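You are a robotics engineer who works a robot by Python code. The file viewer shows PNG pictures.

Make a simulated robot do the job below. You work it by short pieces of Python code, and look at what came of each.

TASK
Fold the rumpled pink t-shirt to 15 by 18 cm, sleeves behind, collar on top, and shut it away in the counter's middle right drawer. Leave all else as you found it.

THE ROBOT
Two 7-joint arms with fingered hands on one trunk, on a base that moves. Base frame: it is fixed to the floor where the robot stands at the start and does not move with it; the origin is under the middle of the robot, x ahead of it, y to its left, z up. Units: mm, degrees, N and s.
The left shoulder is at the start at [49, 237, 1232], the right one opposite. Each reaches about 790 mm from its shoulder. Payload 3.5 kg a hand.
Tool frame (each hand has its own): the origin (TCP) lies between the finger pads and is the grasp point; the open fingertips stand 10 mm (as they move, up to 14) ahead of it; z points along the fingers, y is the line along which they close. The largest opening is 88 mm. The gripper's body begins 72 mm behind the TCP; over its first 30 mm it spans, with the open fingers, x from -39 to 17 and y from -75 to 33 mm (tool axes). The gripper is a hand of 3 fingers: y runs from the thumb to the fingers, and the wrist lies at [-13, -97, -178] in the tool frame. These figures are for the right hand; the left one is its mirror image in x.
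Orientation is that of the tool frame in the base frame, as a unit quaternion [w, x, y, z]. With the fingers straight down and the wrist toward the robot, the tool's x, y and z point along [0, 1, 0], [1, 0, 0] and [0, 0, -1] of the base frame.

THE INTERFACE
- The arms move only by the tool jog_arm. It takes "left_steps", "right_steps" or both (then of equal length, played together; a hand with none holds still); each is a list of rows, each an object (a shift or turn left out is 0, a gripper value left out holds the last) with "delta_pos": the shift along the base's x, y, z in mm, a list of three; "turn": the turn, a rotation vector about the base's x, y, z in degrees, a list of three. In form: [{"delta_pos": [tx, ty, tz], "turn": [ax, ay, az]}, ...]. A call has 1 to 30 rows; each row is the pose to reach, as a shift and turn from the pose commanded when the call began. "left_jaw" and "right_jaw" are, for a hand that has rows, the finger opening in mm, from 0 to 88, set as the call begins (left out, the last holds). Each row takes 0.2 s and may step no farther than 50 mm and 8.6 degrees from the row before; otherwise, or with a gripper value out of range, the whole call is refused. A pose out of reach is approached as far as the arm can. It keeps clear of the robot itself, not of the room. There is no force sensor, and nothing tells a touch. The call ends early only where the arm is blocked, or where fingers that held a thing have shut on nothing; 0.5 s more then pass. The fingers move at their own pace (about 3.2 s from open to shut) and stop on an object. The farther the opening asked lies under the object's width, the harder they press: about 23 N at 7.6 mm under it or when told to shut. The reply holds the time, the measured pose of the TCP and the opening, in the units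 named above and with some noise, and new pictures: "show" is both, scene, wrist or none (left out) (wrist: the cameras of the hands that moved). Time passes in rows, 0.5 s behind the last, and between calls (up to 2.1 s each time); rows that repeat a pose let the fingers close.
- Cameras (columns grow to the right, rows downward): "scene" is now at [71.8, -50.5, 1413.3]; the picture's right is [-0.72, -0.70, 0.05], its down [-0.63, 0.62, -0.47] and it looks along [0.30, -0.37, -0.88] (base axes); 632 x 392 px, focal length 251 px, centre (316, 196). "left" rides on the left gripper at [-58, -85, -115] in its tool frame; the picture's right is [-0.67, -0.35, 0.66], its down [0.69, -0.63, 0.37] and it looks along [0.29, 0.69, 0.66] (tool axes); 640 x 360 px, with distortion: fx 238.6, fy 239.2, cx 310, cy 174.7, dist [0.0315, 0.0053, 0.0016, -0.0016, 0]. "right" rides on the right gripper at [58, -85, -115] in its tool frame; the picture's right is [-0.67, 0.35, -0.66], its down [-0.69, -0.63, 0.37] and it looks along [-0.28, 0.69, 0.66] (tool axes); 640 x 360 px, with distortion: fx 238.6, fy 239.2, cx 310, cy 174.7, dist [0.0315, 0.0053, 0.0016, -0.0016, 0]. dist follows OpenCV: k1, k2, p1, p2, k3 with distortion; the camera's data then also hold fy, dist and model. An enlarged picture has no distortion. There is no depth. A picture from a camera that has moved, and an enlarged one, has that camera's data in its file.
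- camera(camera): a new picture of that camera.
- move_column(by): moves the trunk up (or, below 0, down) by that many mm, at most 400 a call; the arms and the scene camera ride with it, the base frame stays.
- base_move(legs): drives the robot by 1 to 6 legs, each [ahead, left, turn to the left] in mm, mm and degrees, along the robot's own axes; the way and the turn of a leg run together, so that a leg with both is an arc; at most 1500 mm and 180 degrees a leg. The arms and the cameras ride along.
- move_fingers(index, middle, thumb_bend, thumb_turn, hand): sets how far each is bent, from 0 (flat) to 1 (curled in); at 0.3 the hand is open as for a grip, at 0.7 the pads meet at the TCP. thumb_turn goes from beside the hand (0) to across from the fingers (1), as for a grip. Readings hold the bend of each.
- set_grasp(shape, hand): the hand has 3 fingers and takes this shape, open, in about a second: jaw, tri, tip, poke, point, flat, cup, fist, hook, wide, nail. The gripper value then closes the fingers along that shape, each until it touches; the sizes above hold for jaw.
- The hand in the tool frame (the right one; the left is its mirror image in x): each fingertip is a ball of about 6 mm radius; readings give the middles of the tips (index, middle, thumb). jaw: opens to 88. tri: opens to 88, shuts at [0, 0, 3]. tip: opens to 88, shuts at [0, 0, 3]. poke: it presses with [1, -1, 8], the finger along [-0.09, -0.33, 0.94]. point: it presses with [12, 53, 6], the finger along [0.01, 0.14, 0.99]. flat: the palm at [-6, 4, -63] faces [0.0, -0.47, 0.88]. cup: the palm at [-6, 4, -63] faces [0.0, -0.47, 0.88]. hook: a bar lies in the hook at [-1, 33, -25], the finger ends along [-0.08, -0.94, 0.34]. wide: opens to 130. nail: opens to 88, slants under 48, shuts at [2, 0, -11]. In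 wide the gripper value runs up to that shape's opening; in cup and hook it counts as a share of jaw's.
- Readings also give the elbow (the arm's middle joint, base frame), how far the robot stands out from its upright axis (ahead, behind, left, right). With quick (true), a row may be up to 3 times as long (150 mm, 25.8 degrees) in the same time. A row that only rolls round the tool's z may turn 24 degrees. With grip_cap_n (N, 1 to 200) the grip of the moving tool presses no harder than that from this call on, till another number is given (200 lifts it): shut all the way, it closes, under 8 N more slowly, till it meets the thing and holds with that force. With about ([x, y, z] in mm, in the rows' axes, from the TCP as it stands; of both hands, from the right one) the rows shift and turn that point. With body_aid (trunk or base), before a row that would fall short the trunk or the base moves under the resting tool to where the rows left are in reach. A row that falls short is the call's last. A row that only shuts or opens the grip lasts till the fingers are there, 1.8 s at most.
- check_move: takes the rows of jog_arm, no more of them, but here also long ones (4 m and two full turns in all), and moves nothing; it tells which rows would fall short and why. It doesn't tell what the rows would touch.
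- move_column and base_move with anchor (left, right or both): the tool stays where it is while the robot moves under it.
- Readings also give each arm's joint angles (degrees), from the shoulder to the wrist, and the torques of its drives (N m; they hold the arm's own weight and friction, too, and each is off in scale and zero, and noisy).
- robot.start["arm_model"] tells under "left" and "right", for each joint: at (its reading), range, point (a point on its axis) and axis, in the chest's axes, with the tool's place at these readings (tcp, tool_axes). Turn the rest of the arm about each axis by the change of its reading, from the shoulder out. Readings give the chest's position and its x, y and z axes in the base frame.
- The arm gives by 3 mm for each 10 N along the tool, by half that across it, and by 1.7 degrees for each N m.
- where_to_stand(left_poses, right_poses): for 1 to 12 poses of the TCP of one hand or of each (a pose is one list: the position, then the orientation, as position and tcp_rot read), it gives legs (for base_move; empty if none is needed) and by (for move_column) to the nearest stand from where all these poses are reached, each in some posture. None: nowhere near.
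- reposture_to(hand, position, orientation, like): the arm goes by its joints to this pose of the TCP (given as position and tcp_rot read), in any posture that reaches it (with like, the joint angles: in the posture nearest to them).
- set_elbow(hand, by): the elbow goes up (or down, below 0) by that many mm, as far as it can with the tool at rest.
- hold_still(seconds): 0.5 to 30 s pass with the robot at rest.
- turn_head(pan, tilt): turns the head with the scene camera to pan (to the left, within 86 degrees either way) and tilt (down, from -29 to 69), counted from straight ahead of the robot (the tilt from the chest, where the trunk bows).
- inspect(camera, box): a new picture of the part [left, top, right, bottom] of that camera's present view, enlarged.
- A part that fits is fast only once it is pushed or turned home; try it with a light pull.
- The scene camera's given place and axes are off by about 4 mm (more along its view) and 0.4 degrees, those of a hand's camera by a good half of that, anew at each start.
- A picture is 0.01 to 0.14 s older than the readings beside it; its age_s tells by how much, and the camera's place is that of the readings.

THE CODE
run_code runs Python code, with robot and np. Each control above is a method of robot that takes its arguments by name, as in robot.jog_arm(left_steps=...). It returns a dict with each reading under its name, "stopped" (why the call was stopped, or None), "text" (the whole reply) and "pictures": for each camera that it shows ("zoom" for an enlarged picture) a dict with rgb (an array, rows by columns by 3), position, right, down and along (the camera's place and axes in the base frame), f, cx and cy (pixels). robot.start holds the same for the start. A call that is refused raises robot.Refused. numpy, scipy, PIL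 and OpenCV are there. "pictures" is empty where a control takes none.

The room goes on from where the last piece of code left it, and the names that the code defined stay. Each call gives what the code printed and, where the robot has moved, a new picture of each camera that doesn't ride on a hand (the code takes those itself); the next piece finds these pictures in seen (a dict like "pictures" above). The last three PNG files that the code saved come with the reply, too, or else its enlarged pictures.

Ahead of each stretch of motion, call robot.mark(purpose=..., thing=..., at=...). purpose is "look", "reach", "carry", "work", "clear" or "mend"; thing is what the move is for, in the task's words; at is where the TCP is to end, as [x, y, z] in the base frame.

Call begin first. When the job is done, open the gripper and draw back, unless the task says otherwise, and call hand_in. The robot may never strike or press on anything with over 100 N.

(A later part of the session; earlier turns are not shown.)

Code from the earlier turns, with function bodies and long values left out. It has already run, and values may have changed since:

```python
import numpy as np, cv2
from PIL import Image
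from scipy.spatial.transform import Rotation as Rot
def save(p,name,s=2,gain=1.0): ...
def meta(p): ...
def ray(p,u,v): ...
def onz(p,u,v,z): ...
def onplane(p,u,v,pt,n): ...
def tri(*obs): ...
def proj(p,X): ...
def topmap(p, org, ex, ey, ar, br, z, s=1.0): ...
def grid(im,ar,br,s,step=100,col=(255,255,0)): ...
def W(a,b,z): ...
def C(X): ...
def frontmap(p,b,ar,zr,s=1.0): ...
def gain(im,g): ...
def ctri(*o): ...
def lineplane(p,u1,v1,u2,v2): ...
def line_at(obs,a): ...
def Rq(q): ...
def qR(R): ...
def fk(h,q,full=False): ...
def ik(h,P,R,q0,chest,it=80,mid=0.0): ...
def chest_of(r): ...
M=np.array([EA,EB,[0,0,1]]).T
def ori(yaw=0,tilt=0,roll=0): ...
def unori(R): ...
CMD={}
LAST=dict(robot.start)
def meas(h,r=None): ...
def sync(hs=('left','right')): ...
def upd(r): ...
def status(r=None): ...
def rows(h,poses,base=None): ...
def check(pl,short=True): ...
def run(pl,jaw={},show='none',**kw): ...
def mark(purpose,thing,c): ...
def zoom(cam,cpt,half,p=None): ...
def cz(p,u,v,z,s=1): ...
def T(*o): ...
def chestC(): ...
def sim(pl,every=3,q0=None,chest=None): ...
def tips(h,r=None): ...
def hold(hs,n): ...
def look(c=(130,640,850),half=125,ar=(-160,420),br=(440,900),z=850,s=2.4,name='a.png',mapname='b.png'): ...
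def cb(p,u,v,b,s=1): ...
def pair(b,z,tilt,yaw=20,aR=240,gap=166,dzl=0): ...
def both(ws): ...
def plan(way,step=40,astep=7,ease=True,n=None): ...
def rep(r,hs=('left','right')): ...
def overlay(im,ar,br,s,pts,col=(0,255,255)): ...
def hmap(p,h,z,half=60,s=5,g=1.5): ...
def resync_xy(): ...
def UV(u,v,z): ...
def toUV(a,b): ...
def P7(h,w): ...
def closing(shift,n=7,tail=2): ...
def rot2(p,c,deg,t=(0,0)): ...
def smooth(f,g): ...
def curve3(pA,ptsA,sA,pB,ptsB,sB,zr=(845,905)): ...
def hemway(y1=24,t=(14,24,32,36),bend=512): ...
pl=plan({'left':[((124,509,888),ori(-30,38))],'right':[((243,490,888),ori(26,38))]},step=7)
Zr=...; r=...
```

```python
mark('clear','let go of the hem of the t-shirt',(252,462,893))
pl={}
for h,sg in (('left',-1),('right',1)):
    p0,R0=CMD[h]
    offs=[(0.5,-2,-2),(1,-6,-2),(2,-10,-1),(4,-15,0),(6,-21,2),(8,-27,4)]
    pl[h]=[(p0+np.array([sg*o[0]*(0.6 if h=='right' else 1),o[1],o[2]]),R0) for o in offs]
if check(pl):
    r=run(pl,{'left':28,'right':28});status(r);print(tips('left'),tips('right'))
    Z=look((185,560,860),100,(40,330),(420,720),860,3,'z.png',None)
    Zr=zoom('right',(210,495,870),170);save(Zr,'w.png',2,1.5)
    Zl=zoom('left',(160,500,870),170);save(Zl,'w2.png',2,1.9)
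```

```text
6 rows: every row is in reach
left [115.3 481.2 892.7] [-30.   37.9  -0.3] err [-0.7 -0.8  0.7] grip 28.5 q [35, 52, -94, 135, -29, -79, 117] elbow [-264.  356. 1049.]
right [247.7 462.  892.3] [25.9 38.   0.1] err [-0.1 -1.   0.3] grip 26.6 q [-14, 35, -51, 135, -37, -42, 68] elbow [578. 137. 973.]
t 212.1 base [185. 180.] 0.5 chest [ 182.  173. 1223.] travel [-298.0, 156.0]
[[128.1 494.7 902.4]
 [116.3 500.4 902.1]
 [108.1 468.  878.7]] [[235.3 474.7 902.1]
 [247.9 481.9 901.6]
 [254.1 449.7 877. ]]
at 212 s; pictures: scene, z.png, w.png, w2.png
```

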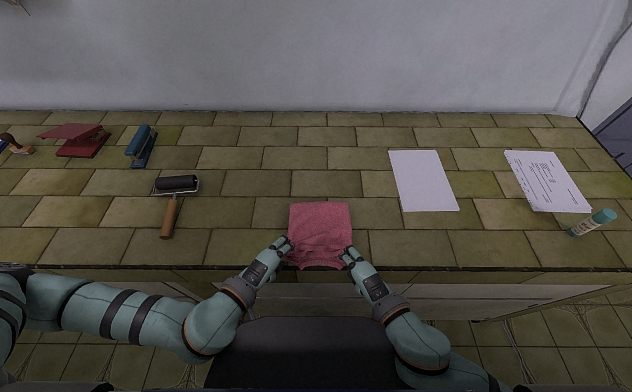

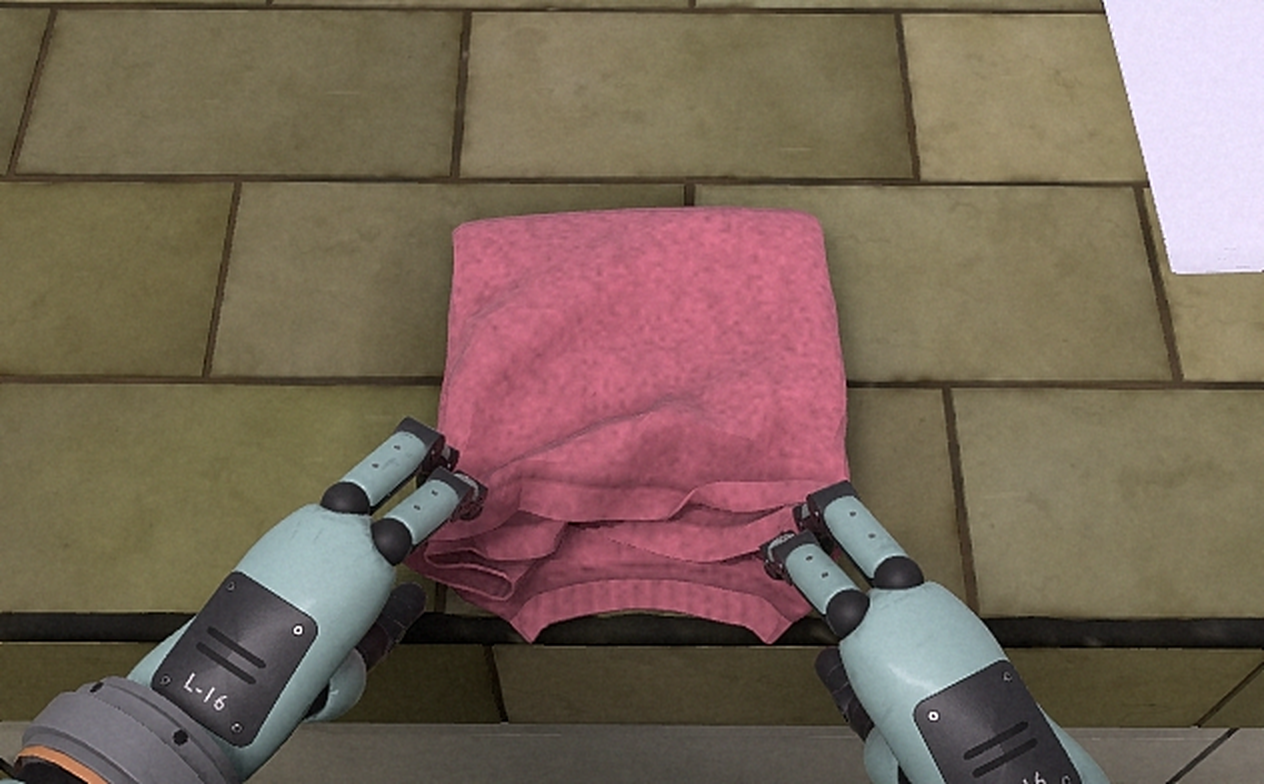

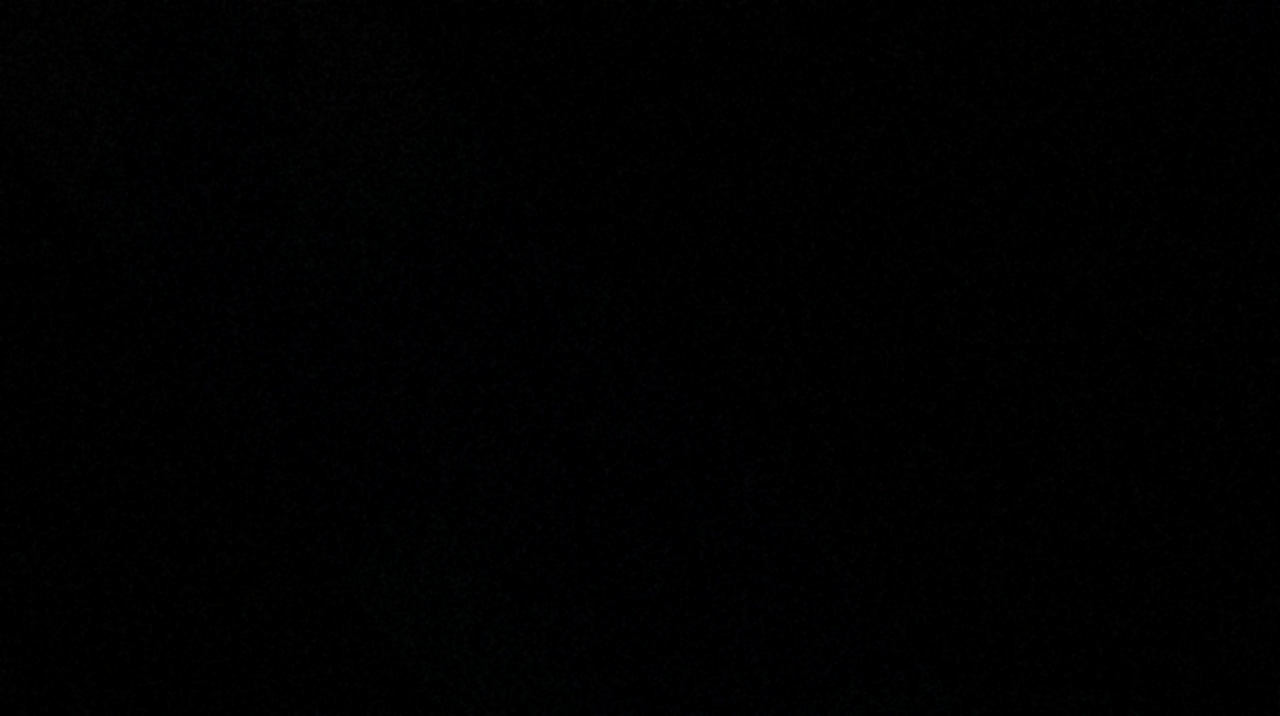

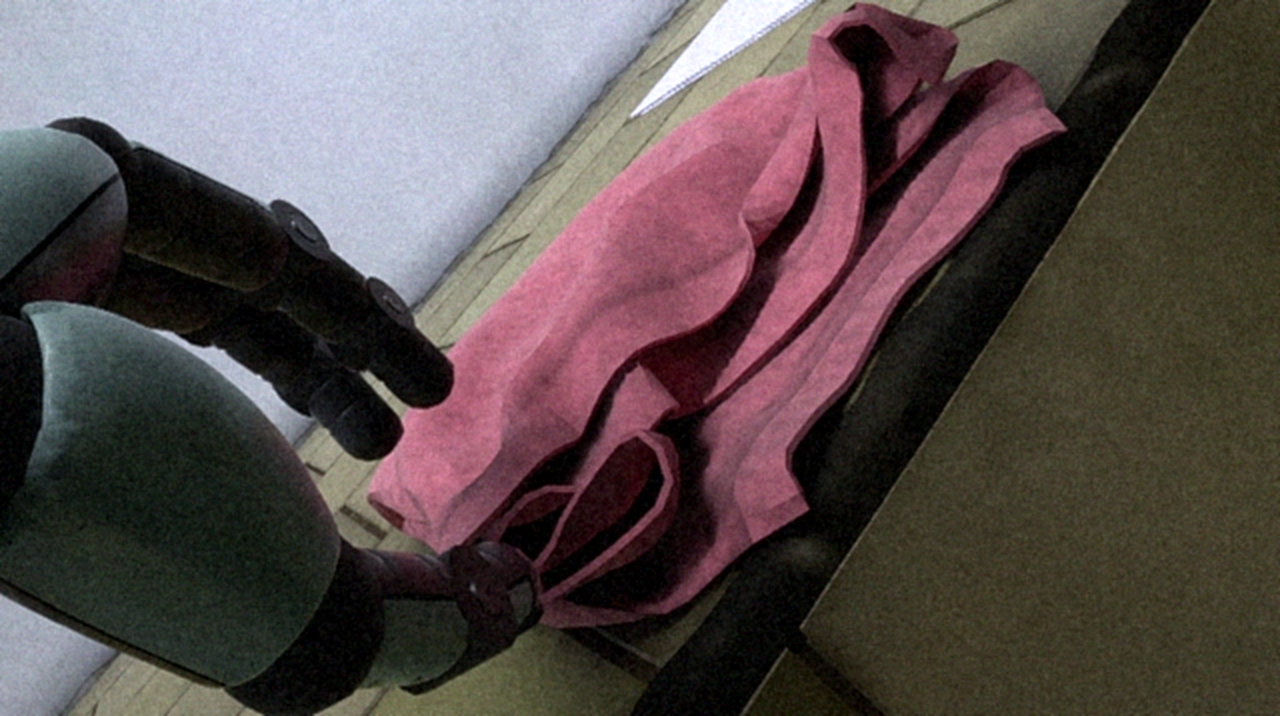

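```python
print(LAST['text'][-700:])
mark('clear','hands away from the folded t-shirt',(320,490,950))
pl=plan({'left':[((105,484,915),ori(-30,32)),((55,500,950),ori(-25,25))],'right':[((256,467,915),ori(26,32)),((320,490,950),ori(22,30))]},step=25)
if check(pl):
    r=run(pl);status(r)
    Z=look((185,560,860),80,(40,330),(420,720),862,3,'z.png','m.png')
    Zr=zoom('right',(190,530,865),150);save(Zr,'w.png',2,1.5)
```

```text
right_bend: [0.58, 0.57, 0.59, 1.0]
right_fingertips: [[5.6, 19.3, 2.7], [-8.9, 19.7, 3.6], [-0.4, -20.4, 3.5]]
right_joint angles: [-14.5, 35.4, -51.3, 135.4, -37.0, -42.4, 68.2]
right_joint torques: [-0.05, 1.67, 1.34, 4.62, -0.33, 0.12, 0.1]
right_elbow: [-119.0, -582.0, 973.0]
left joints allow a turn about the tool's z of: [160.0, -90.0]
right joints allow a turn about the tool's z of: [30.0, -170.0]
trunk travel left (down, up): [-298.0, 156.0]
robot x, y, heading: [85.3, -243.0, -24.4]
stands out: [340.0, 260.0, 520.0, 470.0]
chest position: [80.0, -237.8, 1222.9]
chest axes: [[0.9085, -0.4124, -0.0669], [0.4133, 0.9106, -0.0001], [0.061, -0.0276, 0.9978]]
head pan, tilt: [0.0, 52.0]
6 rows: left hand would fall short: row 3, 4, 5, 6 (row 3: joint 4 at its end (1 is at the shoulder); short by 6.0 mm and 1.0 degrees; the last pose is in reach with the trunk moved by 50.0 mm; with body_aid the robot looks for a place from which the rows are in reach) | right hand would fall short: row 3, 4, 5, 6 (row 3: joint 4 at its end (1 is at the shoulder); short by 14.0 mm and 1.0 degrees; the last pose is in reach with the trunk moved by 50.0 mm; with body_aid the robot looks for a place from which the rows are in reach)
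at 212 s; pictures: scene
```

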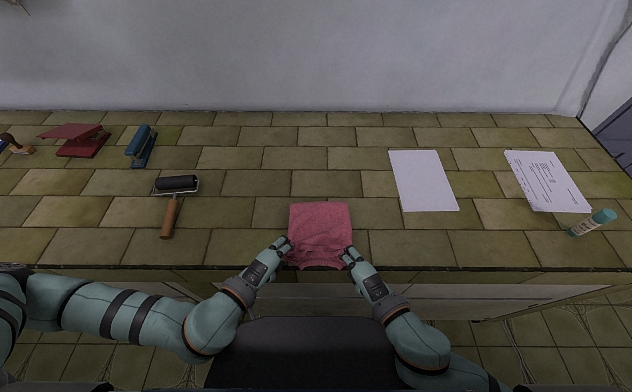

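```python
Zref=look((185,560,860),80,(40,330),(420,720),865,3,'z0.png','m0.png')
mark('clear','back off to make room for the middle right drawer',(248,122,892))
r=upd(robot.base_move(legs=[[-340,0,0]]));sync();status(r);print(r['stopped'])
print(r['text'][-420:])
Z=look((185,560,860),60,(40,330),(420,720),865,3,'z.png',None)
```

```text
left [118.3 143.8 892. ] [-30.1  37.9  -0.1] err [0. 0. 0.] grip 28.5 q [34, 52, -94, 135, -30, -79, 117] elbow [-262.   18. 1049.]
right [250.5 124.5 892.1] [25.8 38.   0.2] err [0. 0. 0.] grip 26.6 q [-14, 35, -51, 135, -37, -42, 68] elbow [ 580. -203.  973.]
t 214.5 base [ 183. -158.] 0.2 chest [ 185. -164. 1223.] travel [-298.0, 156.0]
None
5.4, -36.9, -42.5, 68.1]
right_joint torques: [-0.57, 2.51, 1.11, 4.78, -0.34, 0.16, 0.13]
right_elbow: [-428.0, -441.0, 973.0]
trunk travel left (down, up): [-298.0, 156.0]
robot x, y, heading: [-219.9, -99.6, -24.7]
stands out: [340.0, 260.0, 520.0, 470.0]
chest position: [-226.8, -98.3, 1222.8]
chest axes: [[0.9078, -0.4138, -0.069], [0.4148, 0.9099, -0.0002], [0.0629, -0.0285, 0.9976]]
head pan, tilt: [0.0, 52.0]
at 214 s; pictures: scene, z0.png, m0.png, z.png
```

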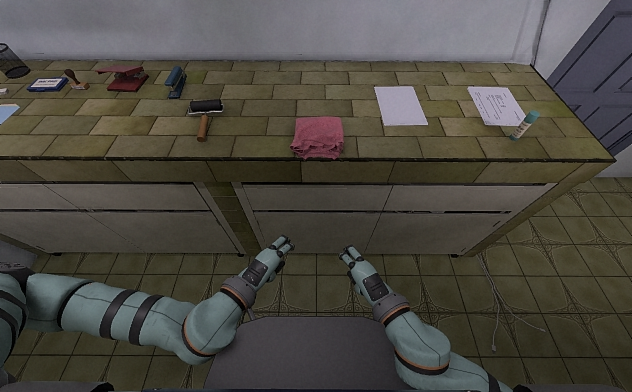

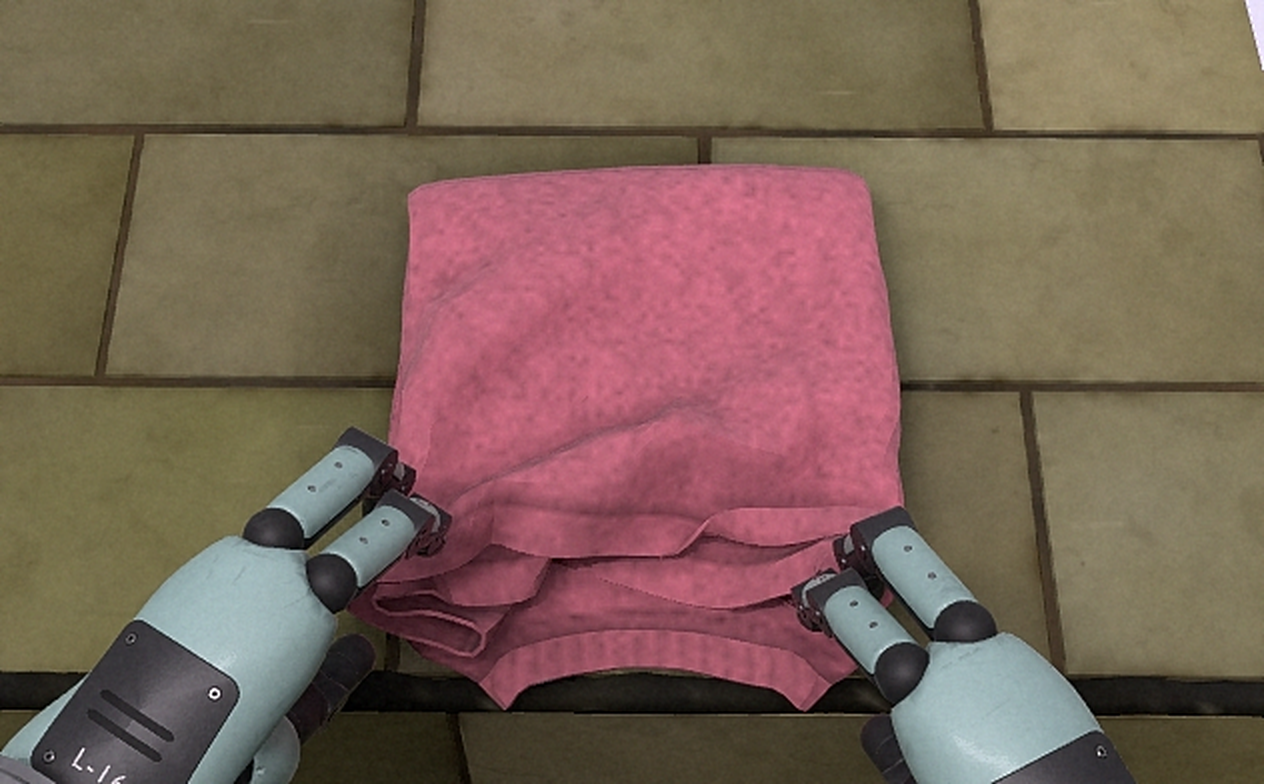

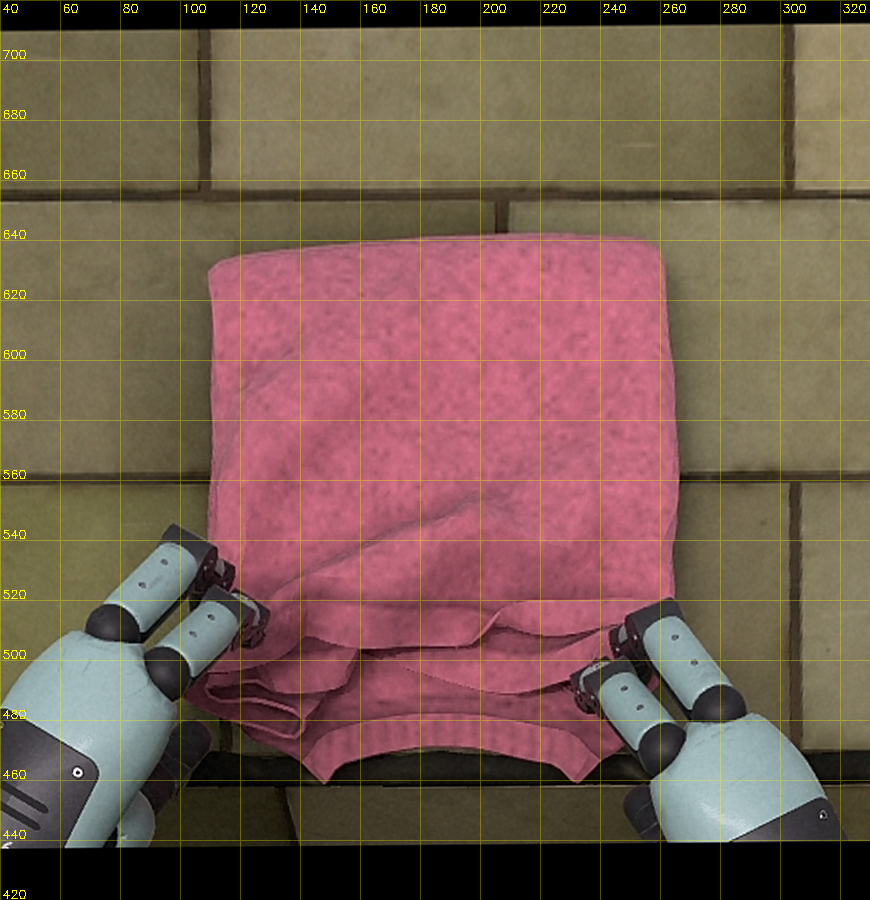

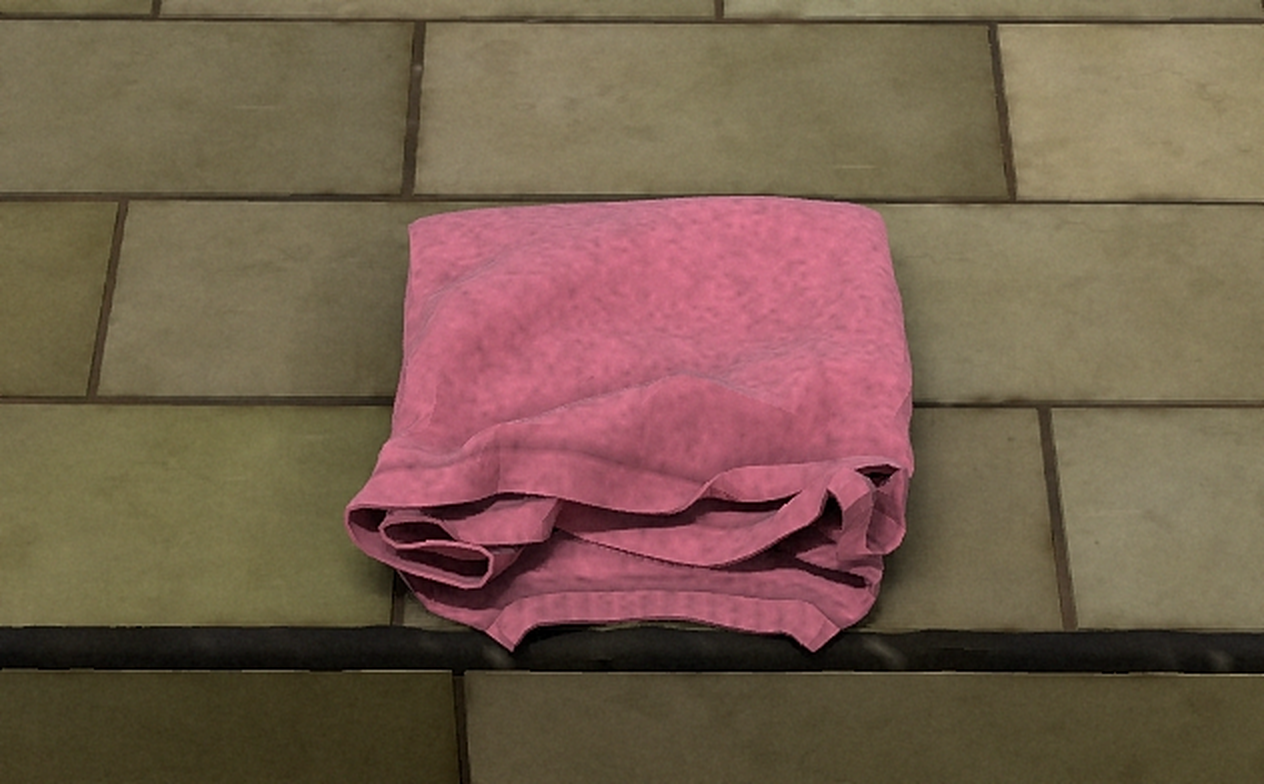

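```python
Zb1=Z
Zd=zoom('scene',(180,474,690),110);save(Zd,'z.png',2,1.9)
Zd2=zoom('scene',(-80,474,690),40);save(Zd2,'z2.png',2,2.2)
pr=robot.camera(camera='right')['pictures']['right'];pl_=robot.camera(camera='left')['pictures']['left']
Image.fromarray(np.vstack([gain(pr['rgb'],1.6),gain(pl_['rgb'],1.9)])).resize((1120,1260),Image.LANCZOS).save('w.png')
print(C(pr['position']),C(pl_['position']),C(Zd['position']))
```

```text
[259.03328841 -24.91115208 930.6       ] [ 98.33435156  -4.76290902 930.3       ] [ 183.75760413  -54.64835701 1419.4       ]
at 214 s; pictures: z.png, z2.png, w.png
```

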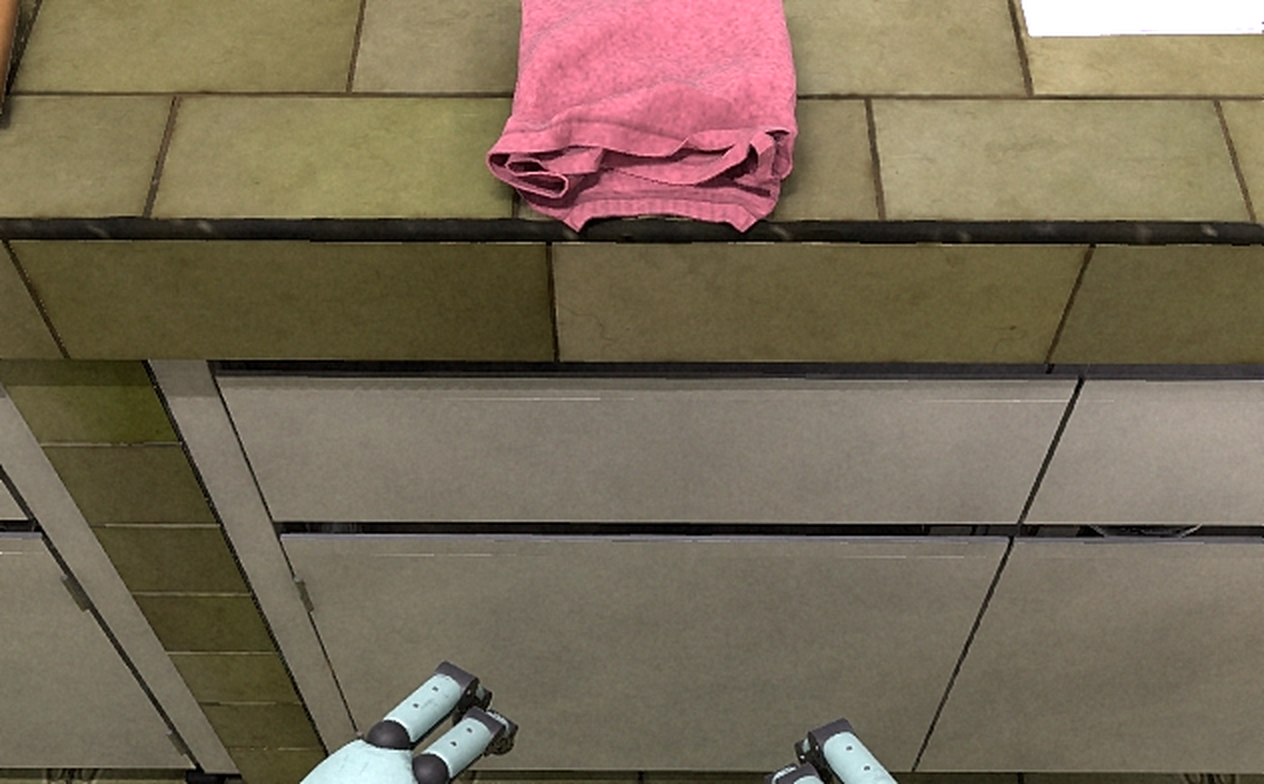

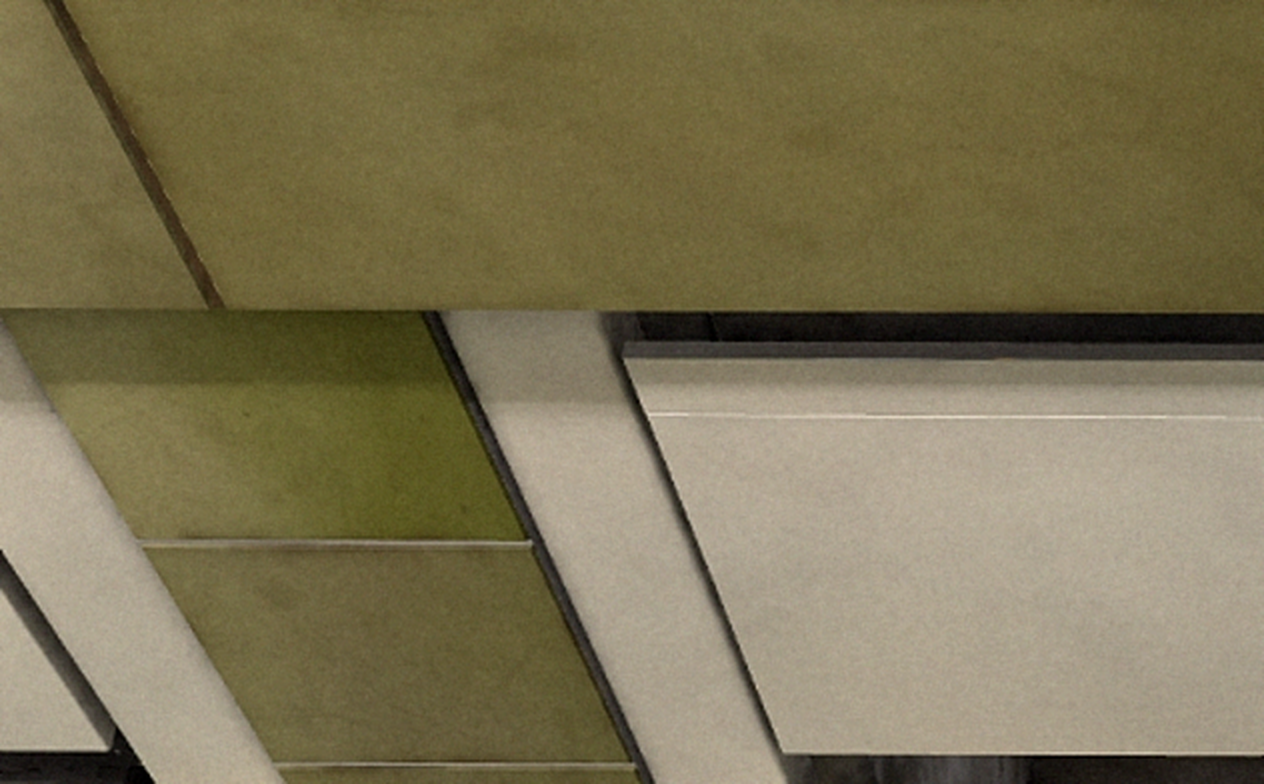

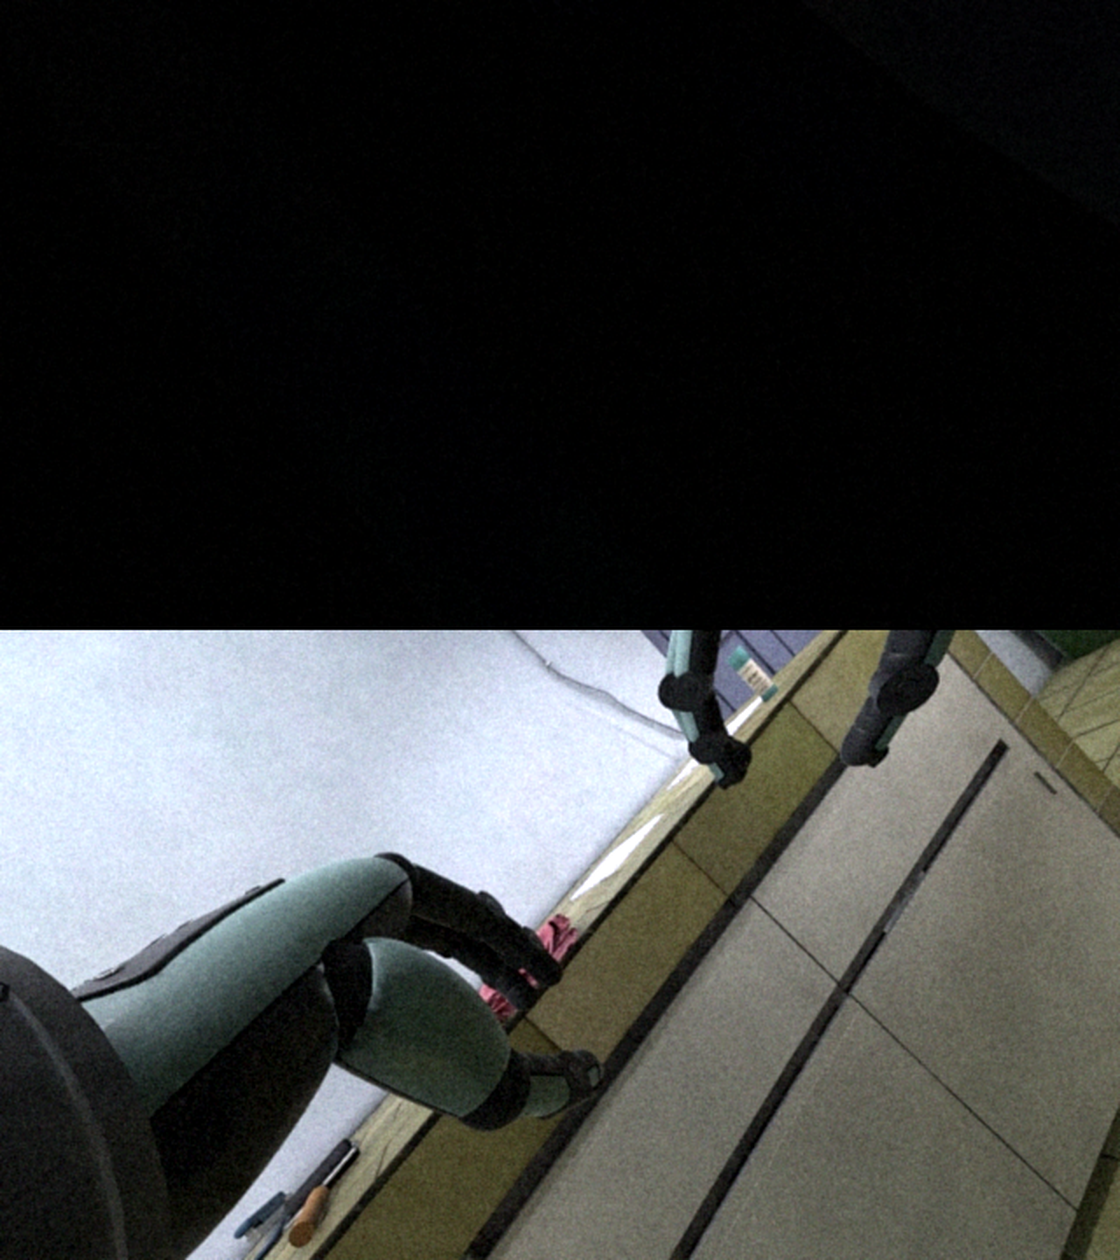

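```python
Zl=zoom('left',(300,474,700),53);save(Zl,'w.png',2,2.4)
Zs=zoom('scene',(280,474,700),40);save(Zs,'z.png',2,2.2)
def prof(p,a0,a1,bplane,zr,ds=0.25):
    zs=np.arange(zr[1],zr[0],-ds);As=np.linspace(a0,a1,60)
    out=[]
    g=p['rgb'].astype(np.float32).mean(2)
    for z in zs:
        uv=proj(p,np.array([W(a,bplane,z) for a in As])).astype(np.float32)
        out.append(cv2.remap(g,uv[None,:,0],uv[None,:,1],cv2.INTER_LINEAR).mean())
    return zs,np.array(out)
def edges(p,a0,a1,bplane=474,zr=(670,750),th=0.8):
    zs,v=prof(p,a0,a1,bplane,zr);d=np.gradient(np.convolve(v,np.ones(3)/3,'same'))*4
    from scipy.signal import find_peaks
    k,_=find_peaks(abs(d[4:-4]),height=th,distance=6);k+=4
    return [(round(zs[i],1),round(d[i],1)) for i in k]
print('scene',C(Zs['position']),edges(Zs,250,310))
print('left',C(Zl['position']),edges(Zl,270,330))
```

```text
scene [ 183.75760413  -54.64835701 1419.4       ] [(np.float64(722.8), np.float64(-15.7)), (np.float64(721.0), np.float64(2.2)), (np.float64(719.0), np.float64(-0.9)), (np.float64(715.0), np.float64(-2.1)), (np.float64(713.2), np.float64(-2.9)), (np.float64(711.8), np.float64(6.7)), (np.float64(709.5), np.float64(1.2)), (np.float64(707.0), np.float64(0.8)), (np.float64(705.0), np.float64(23.3)), (np.float64(702.5), np.float64(0.9)), (np.float64(700.2), np.float64(0.9)), (np.float64(695.8), np.float64(3.4)), (np.float64(694.2), np.float64(1.9)), (np.float64(691.0), np.float64(1.8)), (np.float64(684.5), np.float64(7.5)), (np.float64(682.8), np.float64(-9.5))]
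left [ 98.33435156  -4.76290902 930.3       ] [(np.float64(745.2), np.float64(-1.0)), (np.float64(740.2), np.float64(-0.9)), (np.float64(738.0), np.float64(-1.2)), (np.float64(736.5), np.float64(-1.2)), (np.float64(734.5), np.float64(-2.0)), (np.float64(731.5), np.float64(-17.4)), (np.float64(728.0), np.float64(1.5)), (np.float64(725.2), np.float64(-0.8)), (np.float64(719.8), np.float64(-1.2)), (np.float64(716.5), np.float64(-1.3)), (np.float64(713.2), np.float64(-3.3)), (np.float64(711.5), np.float64(1.7)), (np.float64(709.0), np.float64(15.3)), (np.float64(705.8), np.float64(16.5)), (np.float64(701.0), np.float64(0.9)), (np.float64(698.8), np.float64(1.3)), (np.float64(696.2), np.float64(3.1)), (np.float64(694.8), np.float64(2.0)), (np.float64(693.2), np.float64(1.6)), (np.float64(691.2), np.float64(1.5)), (np.float64(686.8), np.float64(-1.0)), (np.float64(684.8), np.float64(16.2)), (np.float64(677.0), np.float64(-1.1))]
at 214 s; pictures: w.png, z.png
```

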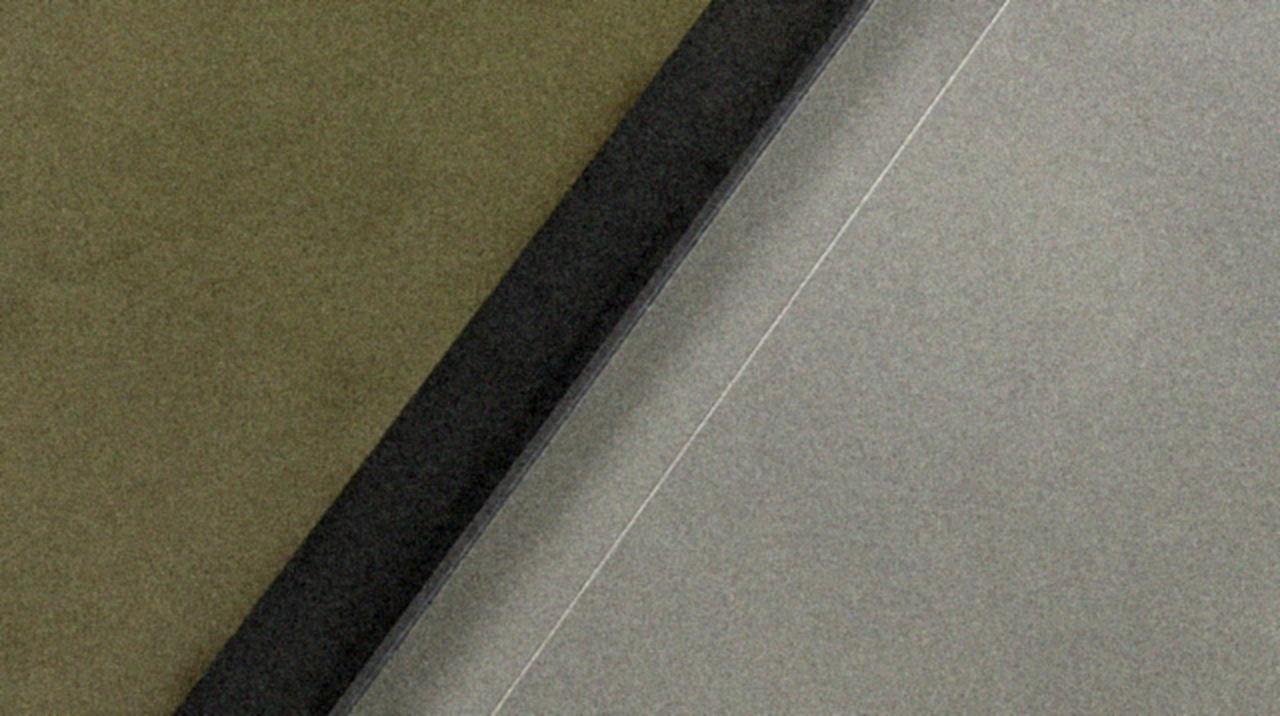

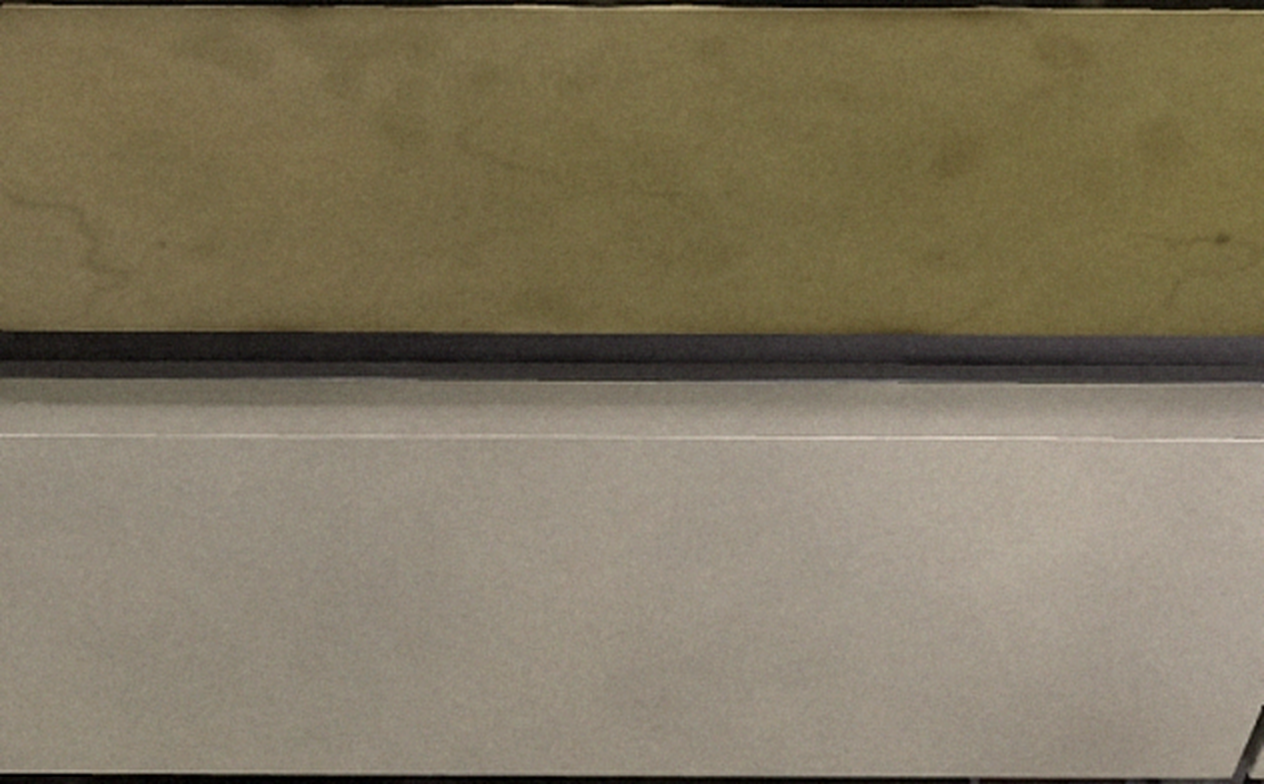

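```python
print(robot.start['arm_model']['right']['range'],robot.start['arm_model']['left']['range'])
def Pq(c,R): 
    Rb=Rot.from_matrix(M@R.as_matrix()) if False else None
```

```text
[[-66.0, 170.0], [-23.0, 147.0], [-147.0, 147.0], [2.0, 144.0], [-164.0, 164.0], [-164.0, 164.0], [-172.0, 172.0]] [[-66.0, 170.0], [-23.0, 147.0], [-147.0, 147.0], [2.0, 144.0], [-164.0, 164.0], [-164.0, 164.0], [-172.0, 172.0]]
at 214 s; pictures: none, as the robot has not moved
```

```python
def tcp_for(tip,R,loc): return np.array(tip,float)-R.apply(loc)
keys={'lip0':('right',tcp_for((280,487,704),ori(8,45),(-2,70,-5)),ori(8,45)),
      'lip1':('right',tcp_for((280,165,695),ori(30,35),(-2,70,-5)),ori(30,35)),
      'pickR':('right',np.array([243,505,856.]),ori(26,8)),
      'pickL':('left',np.array([127,505,856.]),ori(-26,8)),
      'hangR':('right',np.array([243,230,760.]),ori(26,0)),
      'layR':('right',np.array([243,385,580.]),ori(26,-20)),
      'layL':('left',np.array([127,385,580.]),ori(-26,-20))}
cp,cR=chestC()
for dz in (-120,-170,-220):
    print('dz',dz)
    for k,(h,p,R) in keys.items():
        ch=(cp+np.array([0,0,dz]),cR)
        q,e=ik(h,p,R.as_matrix(),[40,30,-50,90,50,-60,40],ch,it=80,mid=0.03)
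        _,_,pts,_=fk(h,q,True);pts=pts@cR.T+ch[0]
        print(' ',k,p.round(0),'e%.0f'%e,q.round(0).astype(int).tolist(),'elb',pts[3].round(0),'wr',pts[5].round(0),'d%.0f'%np.linalg.norm(pts[5]-pts[1]))
r=robot.where_to_stand(left_poses=[P7('left',(keys[k][1],keys[k][2])) for k in ('pickL','layL')],right_poses=[P7('right',(keys[k][1],keys[k][2])) for k in ('lip0','lip1','pickR','hangR','layR')])
print(r['text'][:400])
```

```text
dz -120
  lip0 [284. 441. 651.] e0 [24, -18, 22, 55, -62, 18, 27] elb [333.  -7. 835.] wr [324. 251. 708.] d547
  lip1 [306. 117. 651.] e0 [-27, 26, -31, 112, -36, 0, 43] elb [ 537. -263.  856.] wr [407. -34. 741.] d377
  pickR [243. 505. 856.] e0 [65, 25, -43, 64, 62, -64, 35] elb [472. 168. 994.] wr [ 307.  402. 1019.] d528
  pickL [127. 505. 856.] e0 [66, 24, -43, 62, 62, -64, 34] elb [-101.  167.  995.] wr [  63.  402. 1019.] d532
  hangR [243. 230. 760.] e0 [29, 33, -49, 122, 46, -96, 71] elb [552.  33. 872.] wr [297. 148. 938.] d335
  layR [243. 385. 580.] e3 [61, -1, -56, 11, 71, -48, 10] elb [342. 133. 942.] wr [269. 360. 781.] d590
  layL [127. 385. 580.] e9 [63, -5, -64, 5, 81, -46, 6] elb [ 42. 127. 946.] wr [101. 354. 781.] d589
dz -170
  lip0 [284. 441. 651.] e0 [18, -6, -4, 70, -63, -4, 61] elb [381. -25. 767.] wr [324. 251. 708.] d514
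  lip1 [306. 117. 651.] e0 [-26, 34, -34, 124, -31, -12, 49] elb [ 572. -255.  821.] wr [407. -34. 741.] d329
  pickR [243. 505. 856.] e0 [68, 27, -41, 67, 66, -71, 37] elb [476. 176. 965.] wr [ 307.  402. 1019.] d521
  pickL [127. 505. 856.] e0 [69, 26, -42, 66, 66, -71, 37] elb [-105.  175.  967.] wr [  63.  402. 1019.] d525
  hangR [243. 230. 760.] e0 [35, 34, -47, 127, 57, -106, 78] elb [553.  60. 842.] wr [297. 148. 938.] d312
  layR [243. 385. 580.] e0 [56, 11, -54, 43, 65, -67, 31] elb [413. 136. 880.] wr [268. 363. 780.] d568
  layL [127. 385. 580.] e0 [57, 10, -54, 40, 65, -66, 30] elb [-39. 135. 882.] wr [102. 363. 780.] d571
dz -220
  lip0 [284. 441. 651.] e0 [20, 8, -22, 82, -39, -25, 65] elb [445. -10. 720.] wr [324. 251. 708.] d481
  lip1 [306. 117. 651.] e0 [-24, 41, -37, 134, -25, -24, 53] elb [ 603. -239.  786.] wr [407. -34. 741.] d281
  pickR [243. 505. 856.] e0 [73, 28, -39, 68, 71, -77, 40] elb [477. 184. 940.] wr [ 307.  402. 1019.] d519
  pickL [127. 505. 856.] e0 [73, 27, -40, 67, 71, -77, 39] elb [-105.  182.  942.] wr [  63.  402. 1019.] d523
  hangR [243. 230. 760.] e0 [43, 36, -45, 131, 69, -114, 87] elb [554.  92. 823.] wr [297. 148. 938.] d295
  layR [243. 385. 580.] e0 [56, 17, -53, 56, 69, -77, 40] elb [442. 143. 839.] wr [268. 363. 780.] d545
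  layL [127. 385. 580.] e0 [57, 16, -53, 54, 69, -77, 39] elb [-69. 141. 840.] wr [102. 363. 780.] d549
legs: [[0.0, -75.0, 0.0]]
by: -200.0
at 214 s; pictures: scene
```

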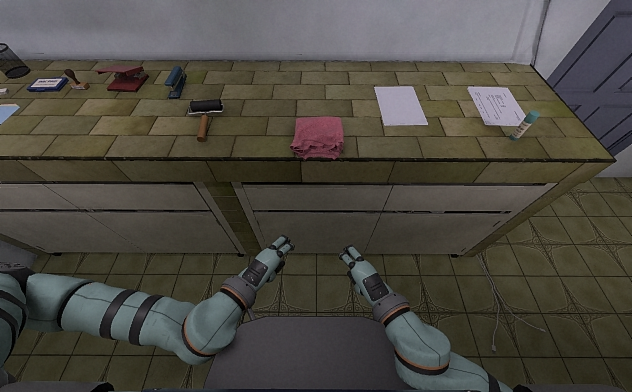

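```python
way={'left':[((100,220,905),ori(-30,34)),((70,340,935),ori(-30,25))],
     'right':[((275,200,890),ori(22,44)),((335,330,870),ori(10,58))]}
pl=plan(way,step=42)
sim(pl,3)
mark('reach','lip of the middle right drawer',(340,450,660))
if check(pl):
    r=run(pl,{'right':88,'left':36});status(r)
    r=upd(robot.move_column(by=-190,anchor='left'));sync();status(r);print(r['stopped'],r['text'][-420:])
    print(tips('right'))
    p=robot.camera(camera='scene')['pictures']['scene'];save(p,'s.png',2,1.4)
    Zl=zoom('left',tuple(CMD['right'][0]+[0,0,20]),130);save(Zl,'w.png',2,2)
```

```text
left 0 [114. 160. 894.] [-30.  37.  -0.] e0 [35, 53, -91, 134, -27, -75, 115] elb [-266.   21. 1054.] wr [ 11.   7. 978.]
left 3 [ 89. 265. 915.] [-30.  31.   0.] e0 [47, 59, -81, 127, -7, -58, 107] elb [-275.   61. 1111.] wr [  -9.  121. 1018.]
left 6 [ 70. 340. 935.] [-30.  25.   0.] e0 [59, 60, -80, 116, 11, -45, 96] elb [-267.   92. 1155.] wr [ -22.  205. 1055.]
right 0 [255. 140. 892.] [25. 39.  0.] e0 [-13, 35, -49, 134, -37, -41, 70] elb [ 578. -193.  971.] wr [346. -24. 969.]
right 3 [294. 248. 886.] [18. 49. -0.] e0 [-8, 27, -35, 118, -53, -27, 82] elb [ 545. -161.  947.] wr [366.  63. 929.]
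right 6 [335. 330. 870.] [10. 58. -0.] e0 [0, 19, -27, 98, -96, -24, 123] elb [ 510. -120.  932.] wr [382. 133. 882.]
7 rows: every row is in reach
left [ 70.2 338.8 936. ] [-29.8  25.3  -0.1] err [ 0.2 -1.2  1. ] grip 35.3 q [68, 61, -91, 116, 5, -46, 108] elbow [-259.  106. 1186.]
right [335.6 329.  869.6] [10.2 58.2 -0.2] err [ 0.6 -1.  -0.4] grip 80.6 q [0, 20, -27, 98, -96, -24, 123] elbow [ 513. -122.  932.]
t 216.9 base [ 183. -157.] 0.2 chest [ 185. -165. 1223.] travel [-298.0, 156.0]
left [ 69.6 338.5 936.7] [-29.7  25.3   0. ] err [0. 0. 0.] grip 35.3 q [110, 86, -83, 144, 53, -58, 97] elbow [-294.  124. 1109.]
right [335.3 328.2 681. ] [10.3 57.9 -0.3] err [0. 0. 0.] grip 80.6 q [0, 23, -26, 115, -88, -27, 112] elbow [ 530. -114.  731.]
t 220.6 base [ 183. -157.] 0.2 chest [ 184.  -91. 1019.] travel [-108.0, 346.0]
None 0, -87.8, -26.7, 112.0]
right_joint torques: [2.16, 2.24, 1.48, 4.41, -0.31, -0.25, 0.17]
right_elbow: [-327.0, -433.0, 731.0]
trunk travel left (down, up): [-108.0, 346.0]
robot x, y, heading: [-219.7, -99.7, -24.7]
stands out: [540.0, 260.0, 550.0, 420.0]
chest position: [-160.1, -128.6, 1018.9]
chest axes: [[0.8645, -0.3941, -0.312], [0.4147, 0.9099, -0.0003], [0.2841, -0.1291, 0.9501]]
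head pan, tilt: [0.0, 52.0]
[[325.2 355.3 722.7]
 [339.5 358.2 722.6]
 [339.9 302.4 638. ]]
at 222 s; pictures: scene, s.png, w.png
```

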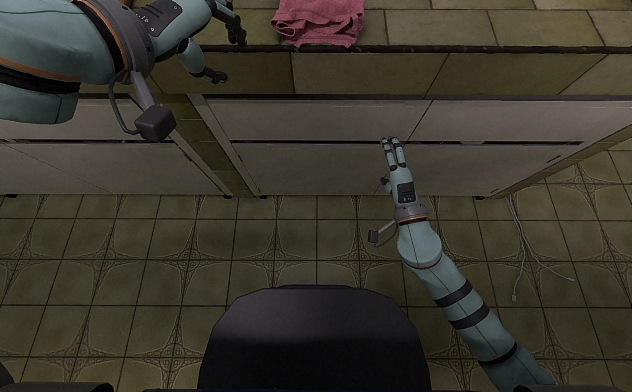

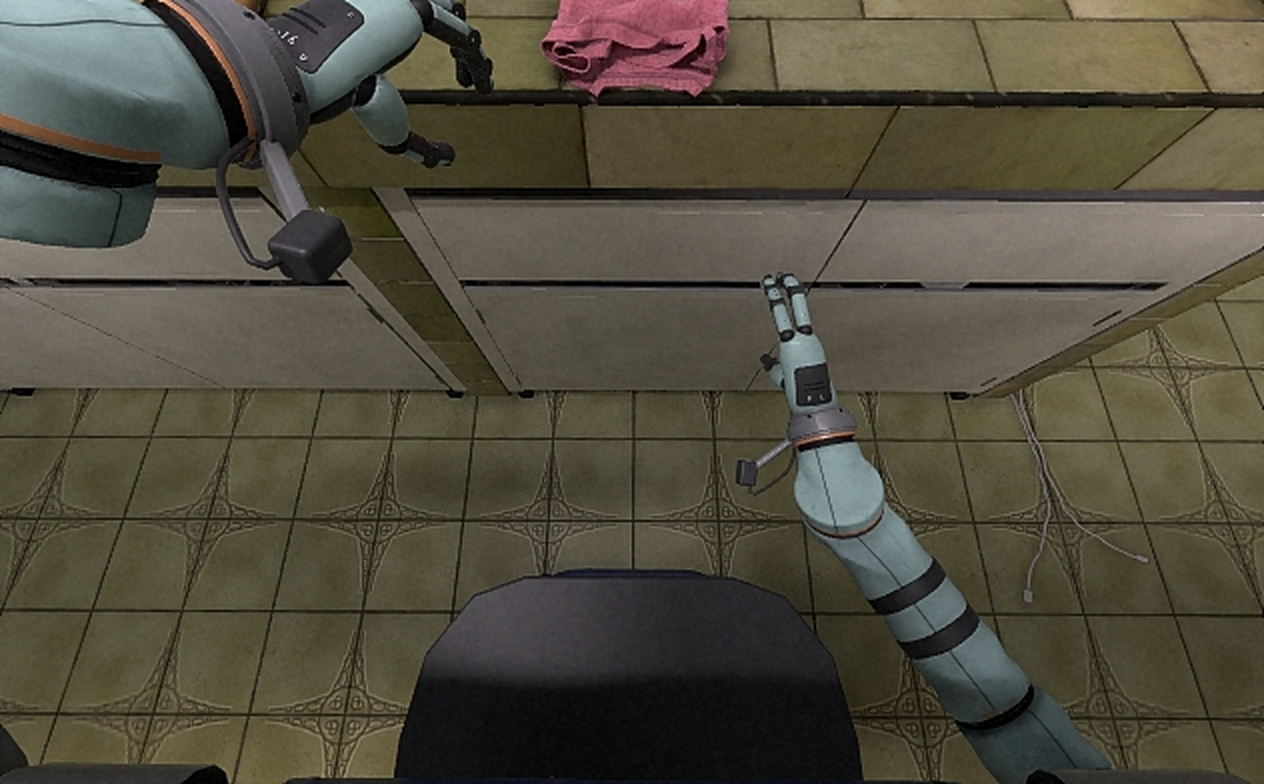

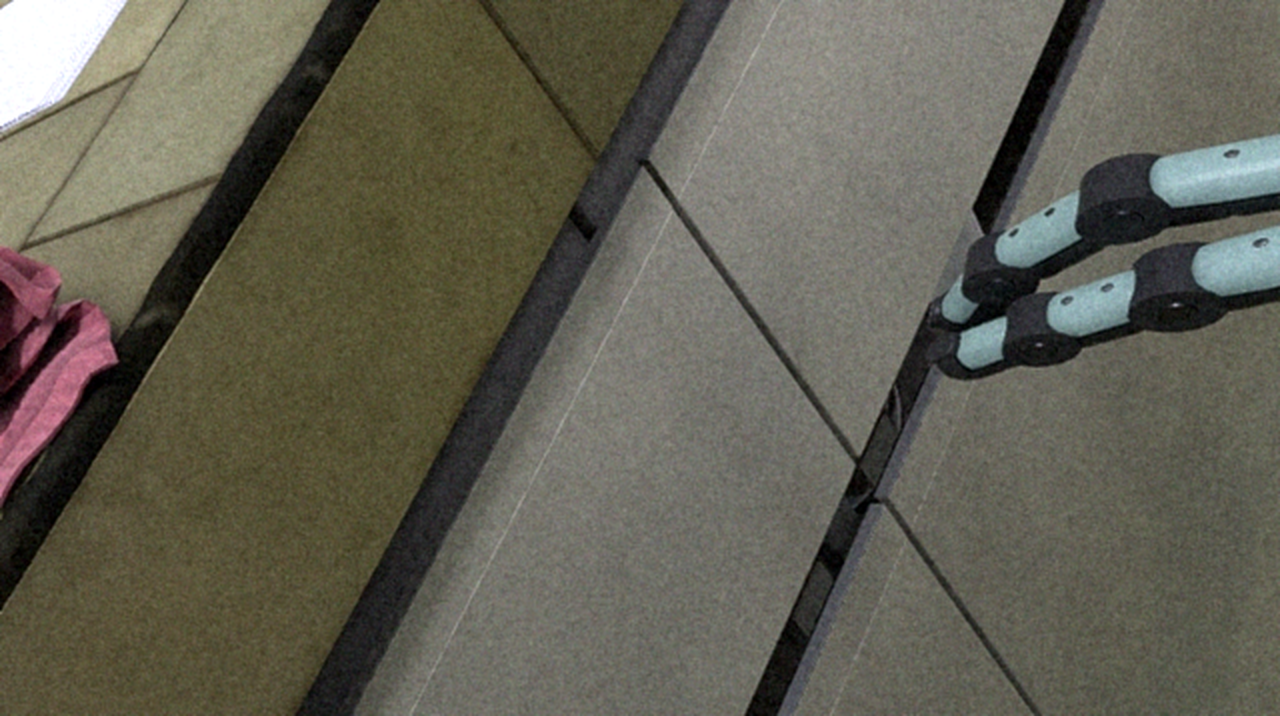

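```python
def planemap(p,org,ex,ey,xr,yr,s):
    xs=np.arange(xr[0],xr[1],1/s);ys=np.arange(yr[1],yr[0],-1/s);A,B=np.meshgrid(xs,ys)
    Xc=np.array(org)[None]+A.reshape(-1,1)*np.array(ex)[None]+B.reshape(-1,1)*np.array(ey)[None]
    X=Xc@M.T+W(0,0,0)
    uv=proj(p,X).reshape(A.shape+(2,)).astype(np.float32)
    return cv2.remap(p['rgb'],uv[...,0],uv[...,1],cv2.INTER_CUBIC)
print(W(10,20,30),np.array([10,20,30])@M.T+W(0,0,0))
pR,RR=meas('right')
fpt=pR+RR.apply([5,48,-25])
Zl=zoom('left',tuple(fpt),55);Zr=zoom('right',tuple(fpt),80)
save(Zr,'w2.png',2,2.2)
ims=[]
for Zx in (Zl,Zr):
    im=planemap(Zx,pR+RR.apply([11,0,0]),RR.apply([0,0,1]),RR.apply([0,1,0]),(-90,20),(10,90),6)
    ims.append(grid(gain(im,2.3),(-90,20),(10,90),6,10))
Image.fromarray(np.hstack(ims)).save('w.png')
print(LAST['right_fingertips'],LAST['right_bend'])
```

```text
[ 13.93502553 -17.48756883  30.        ] [ 13.93502553 -17.48756883  30.        ]
[[5.1, 50.5, 1.9], [-9.4, 50.5, 2.3], [0.1, -50.3, 0.7]] [0.31, 0.3, 0.34, 0.97]
at 225 s; pictures: w2.png, w.png
```

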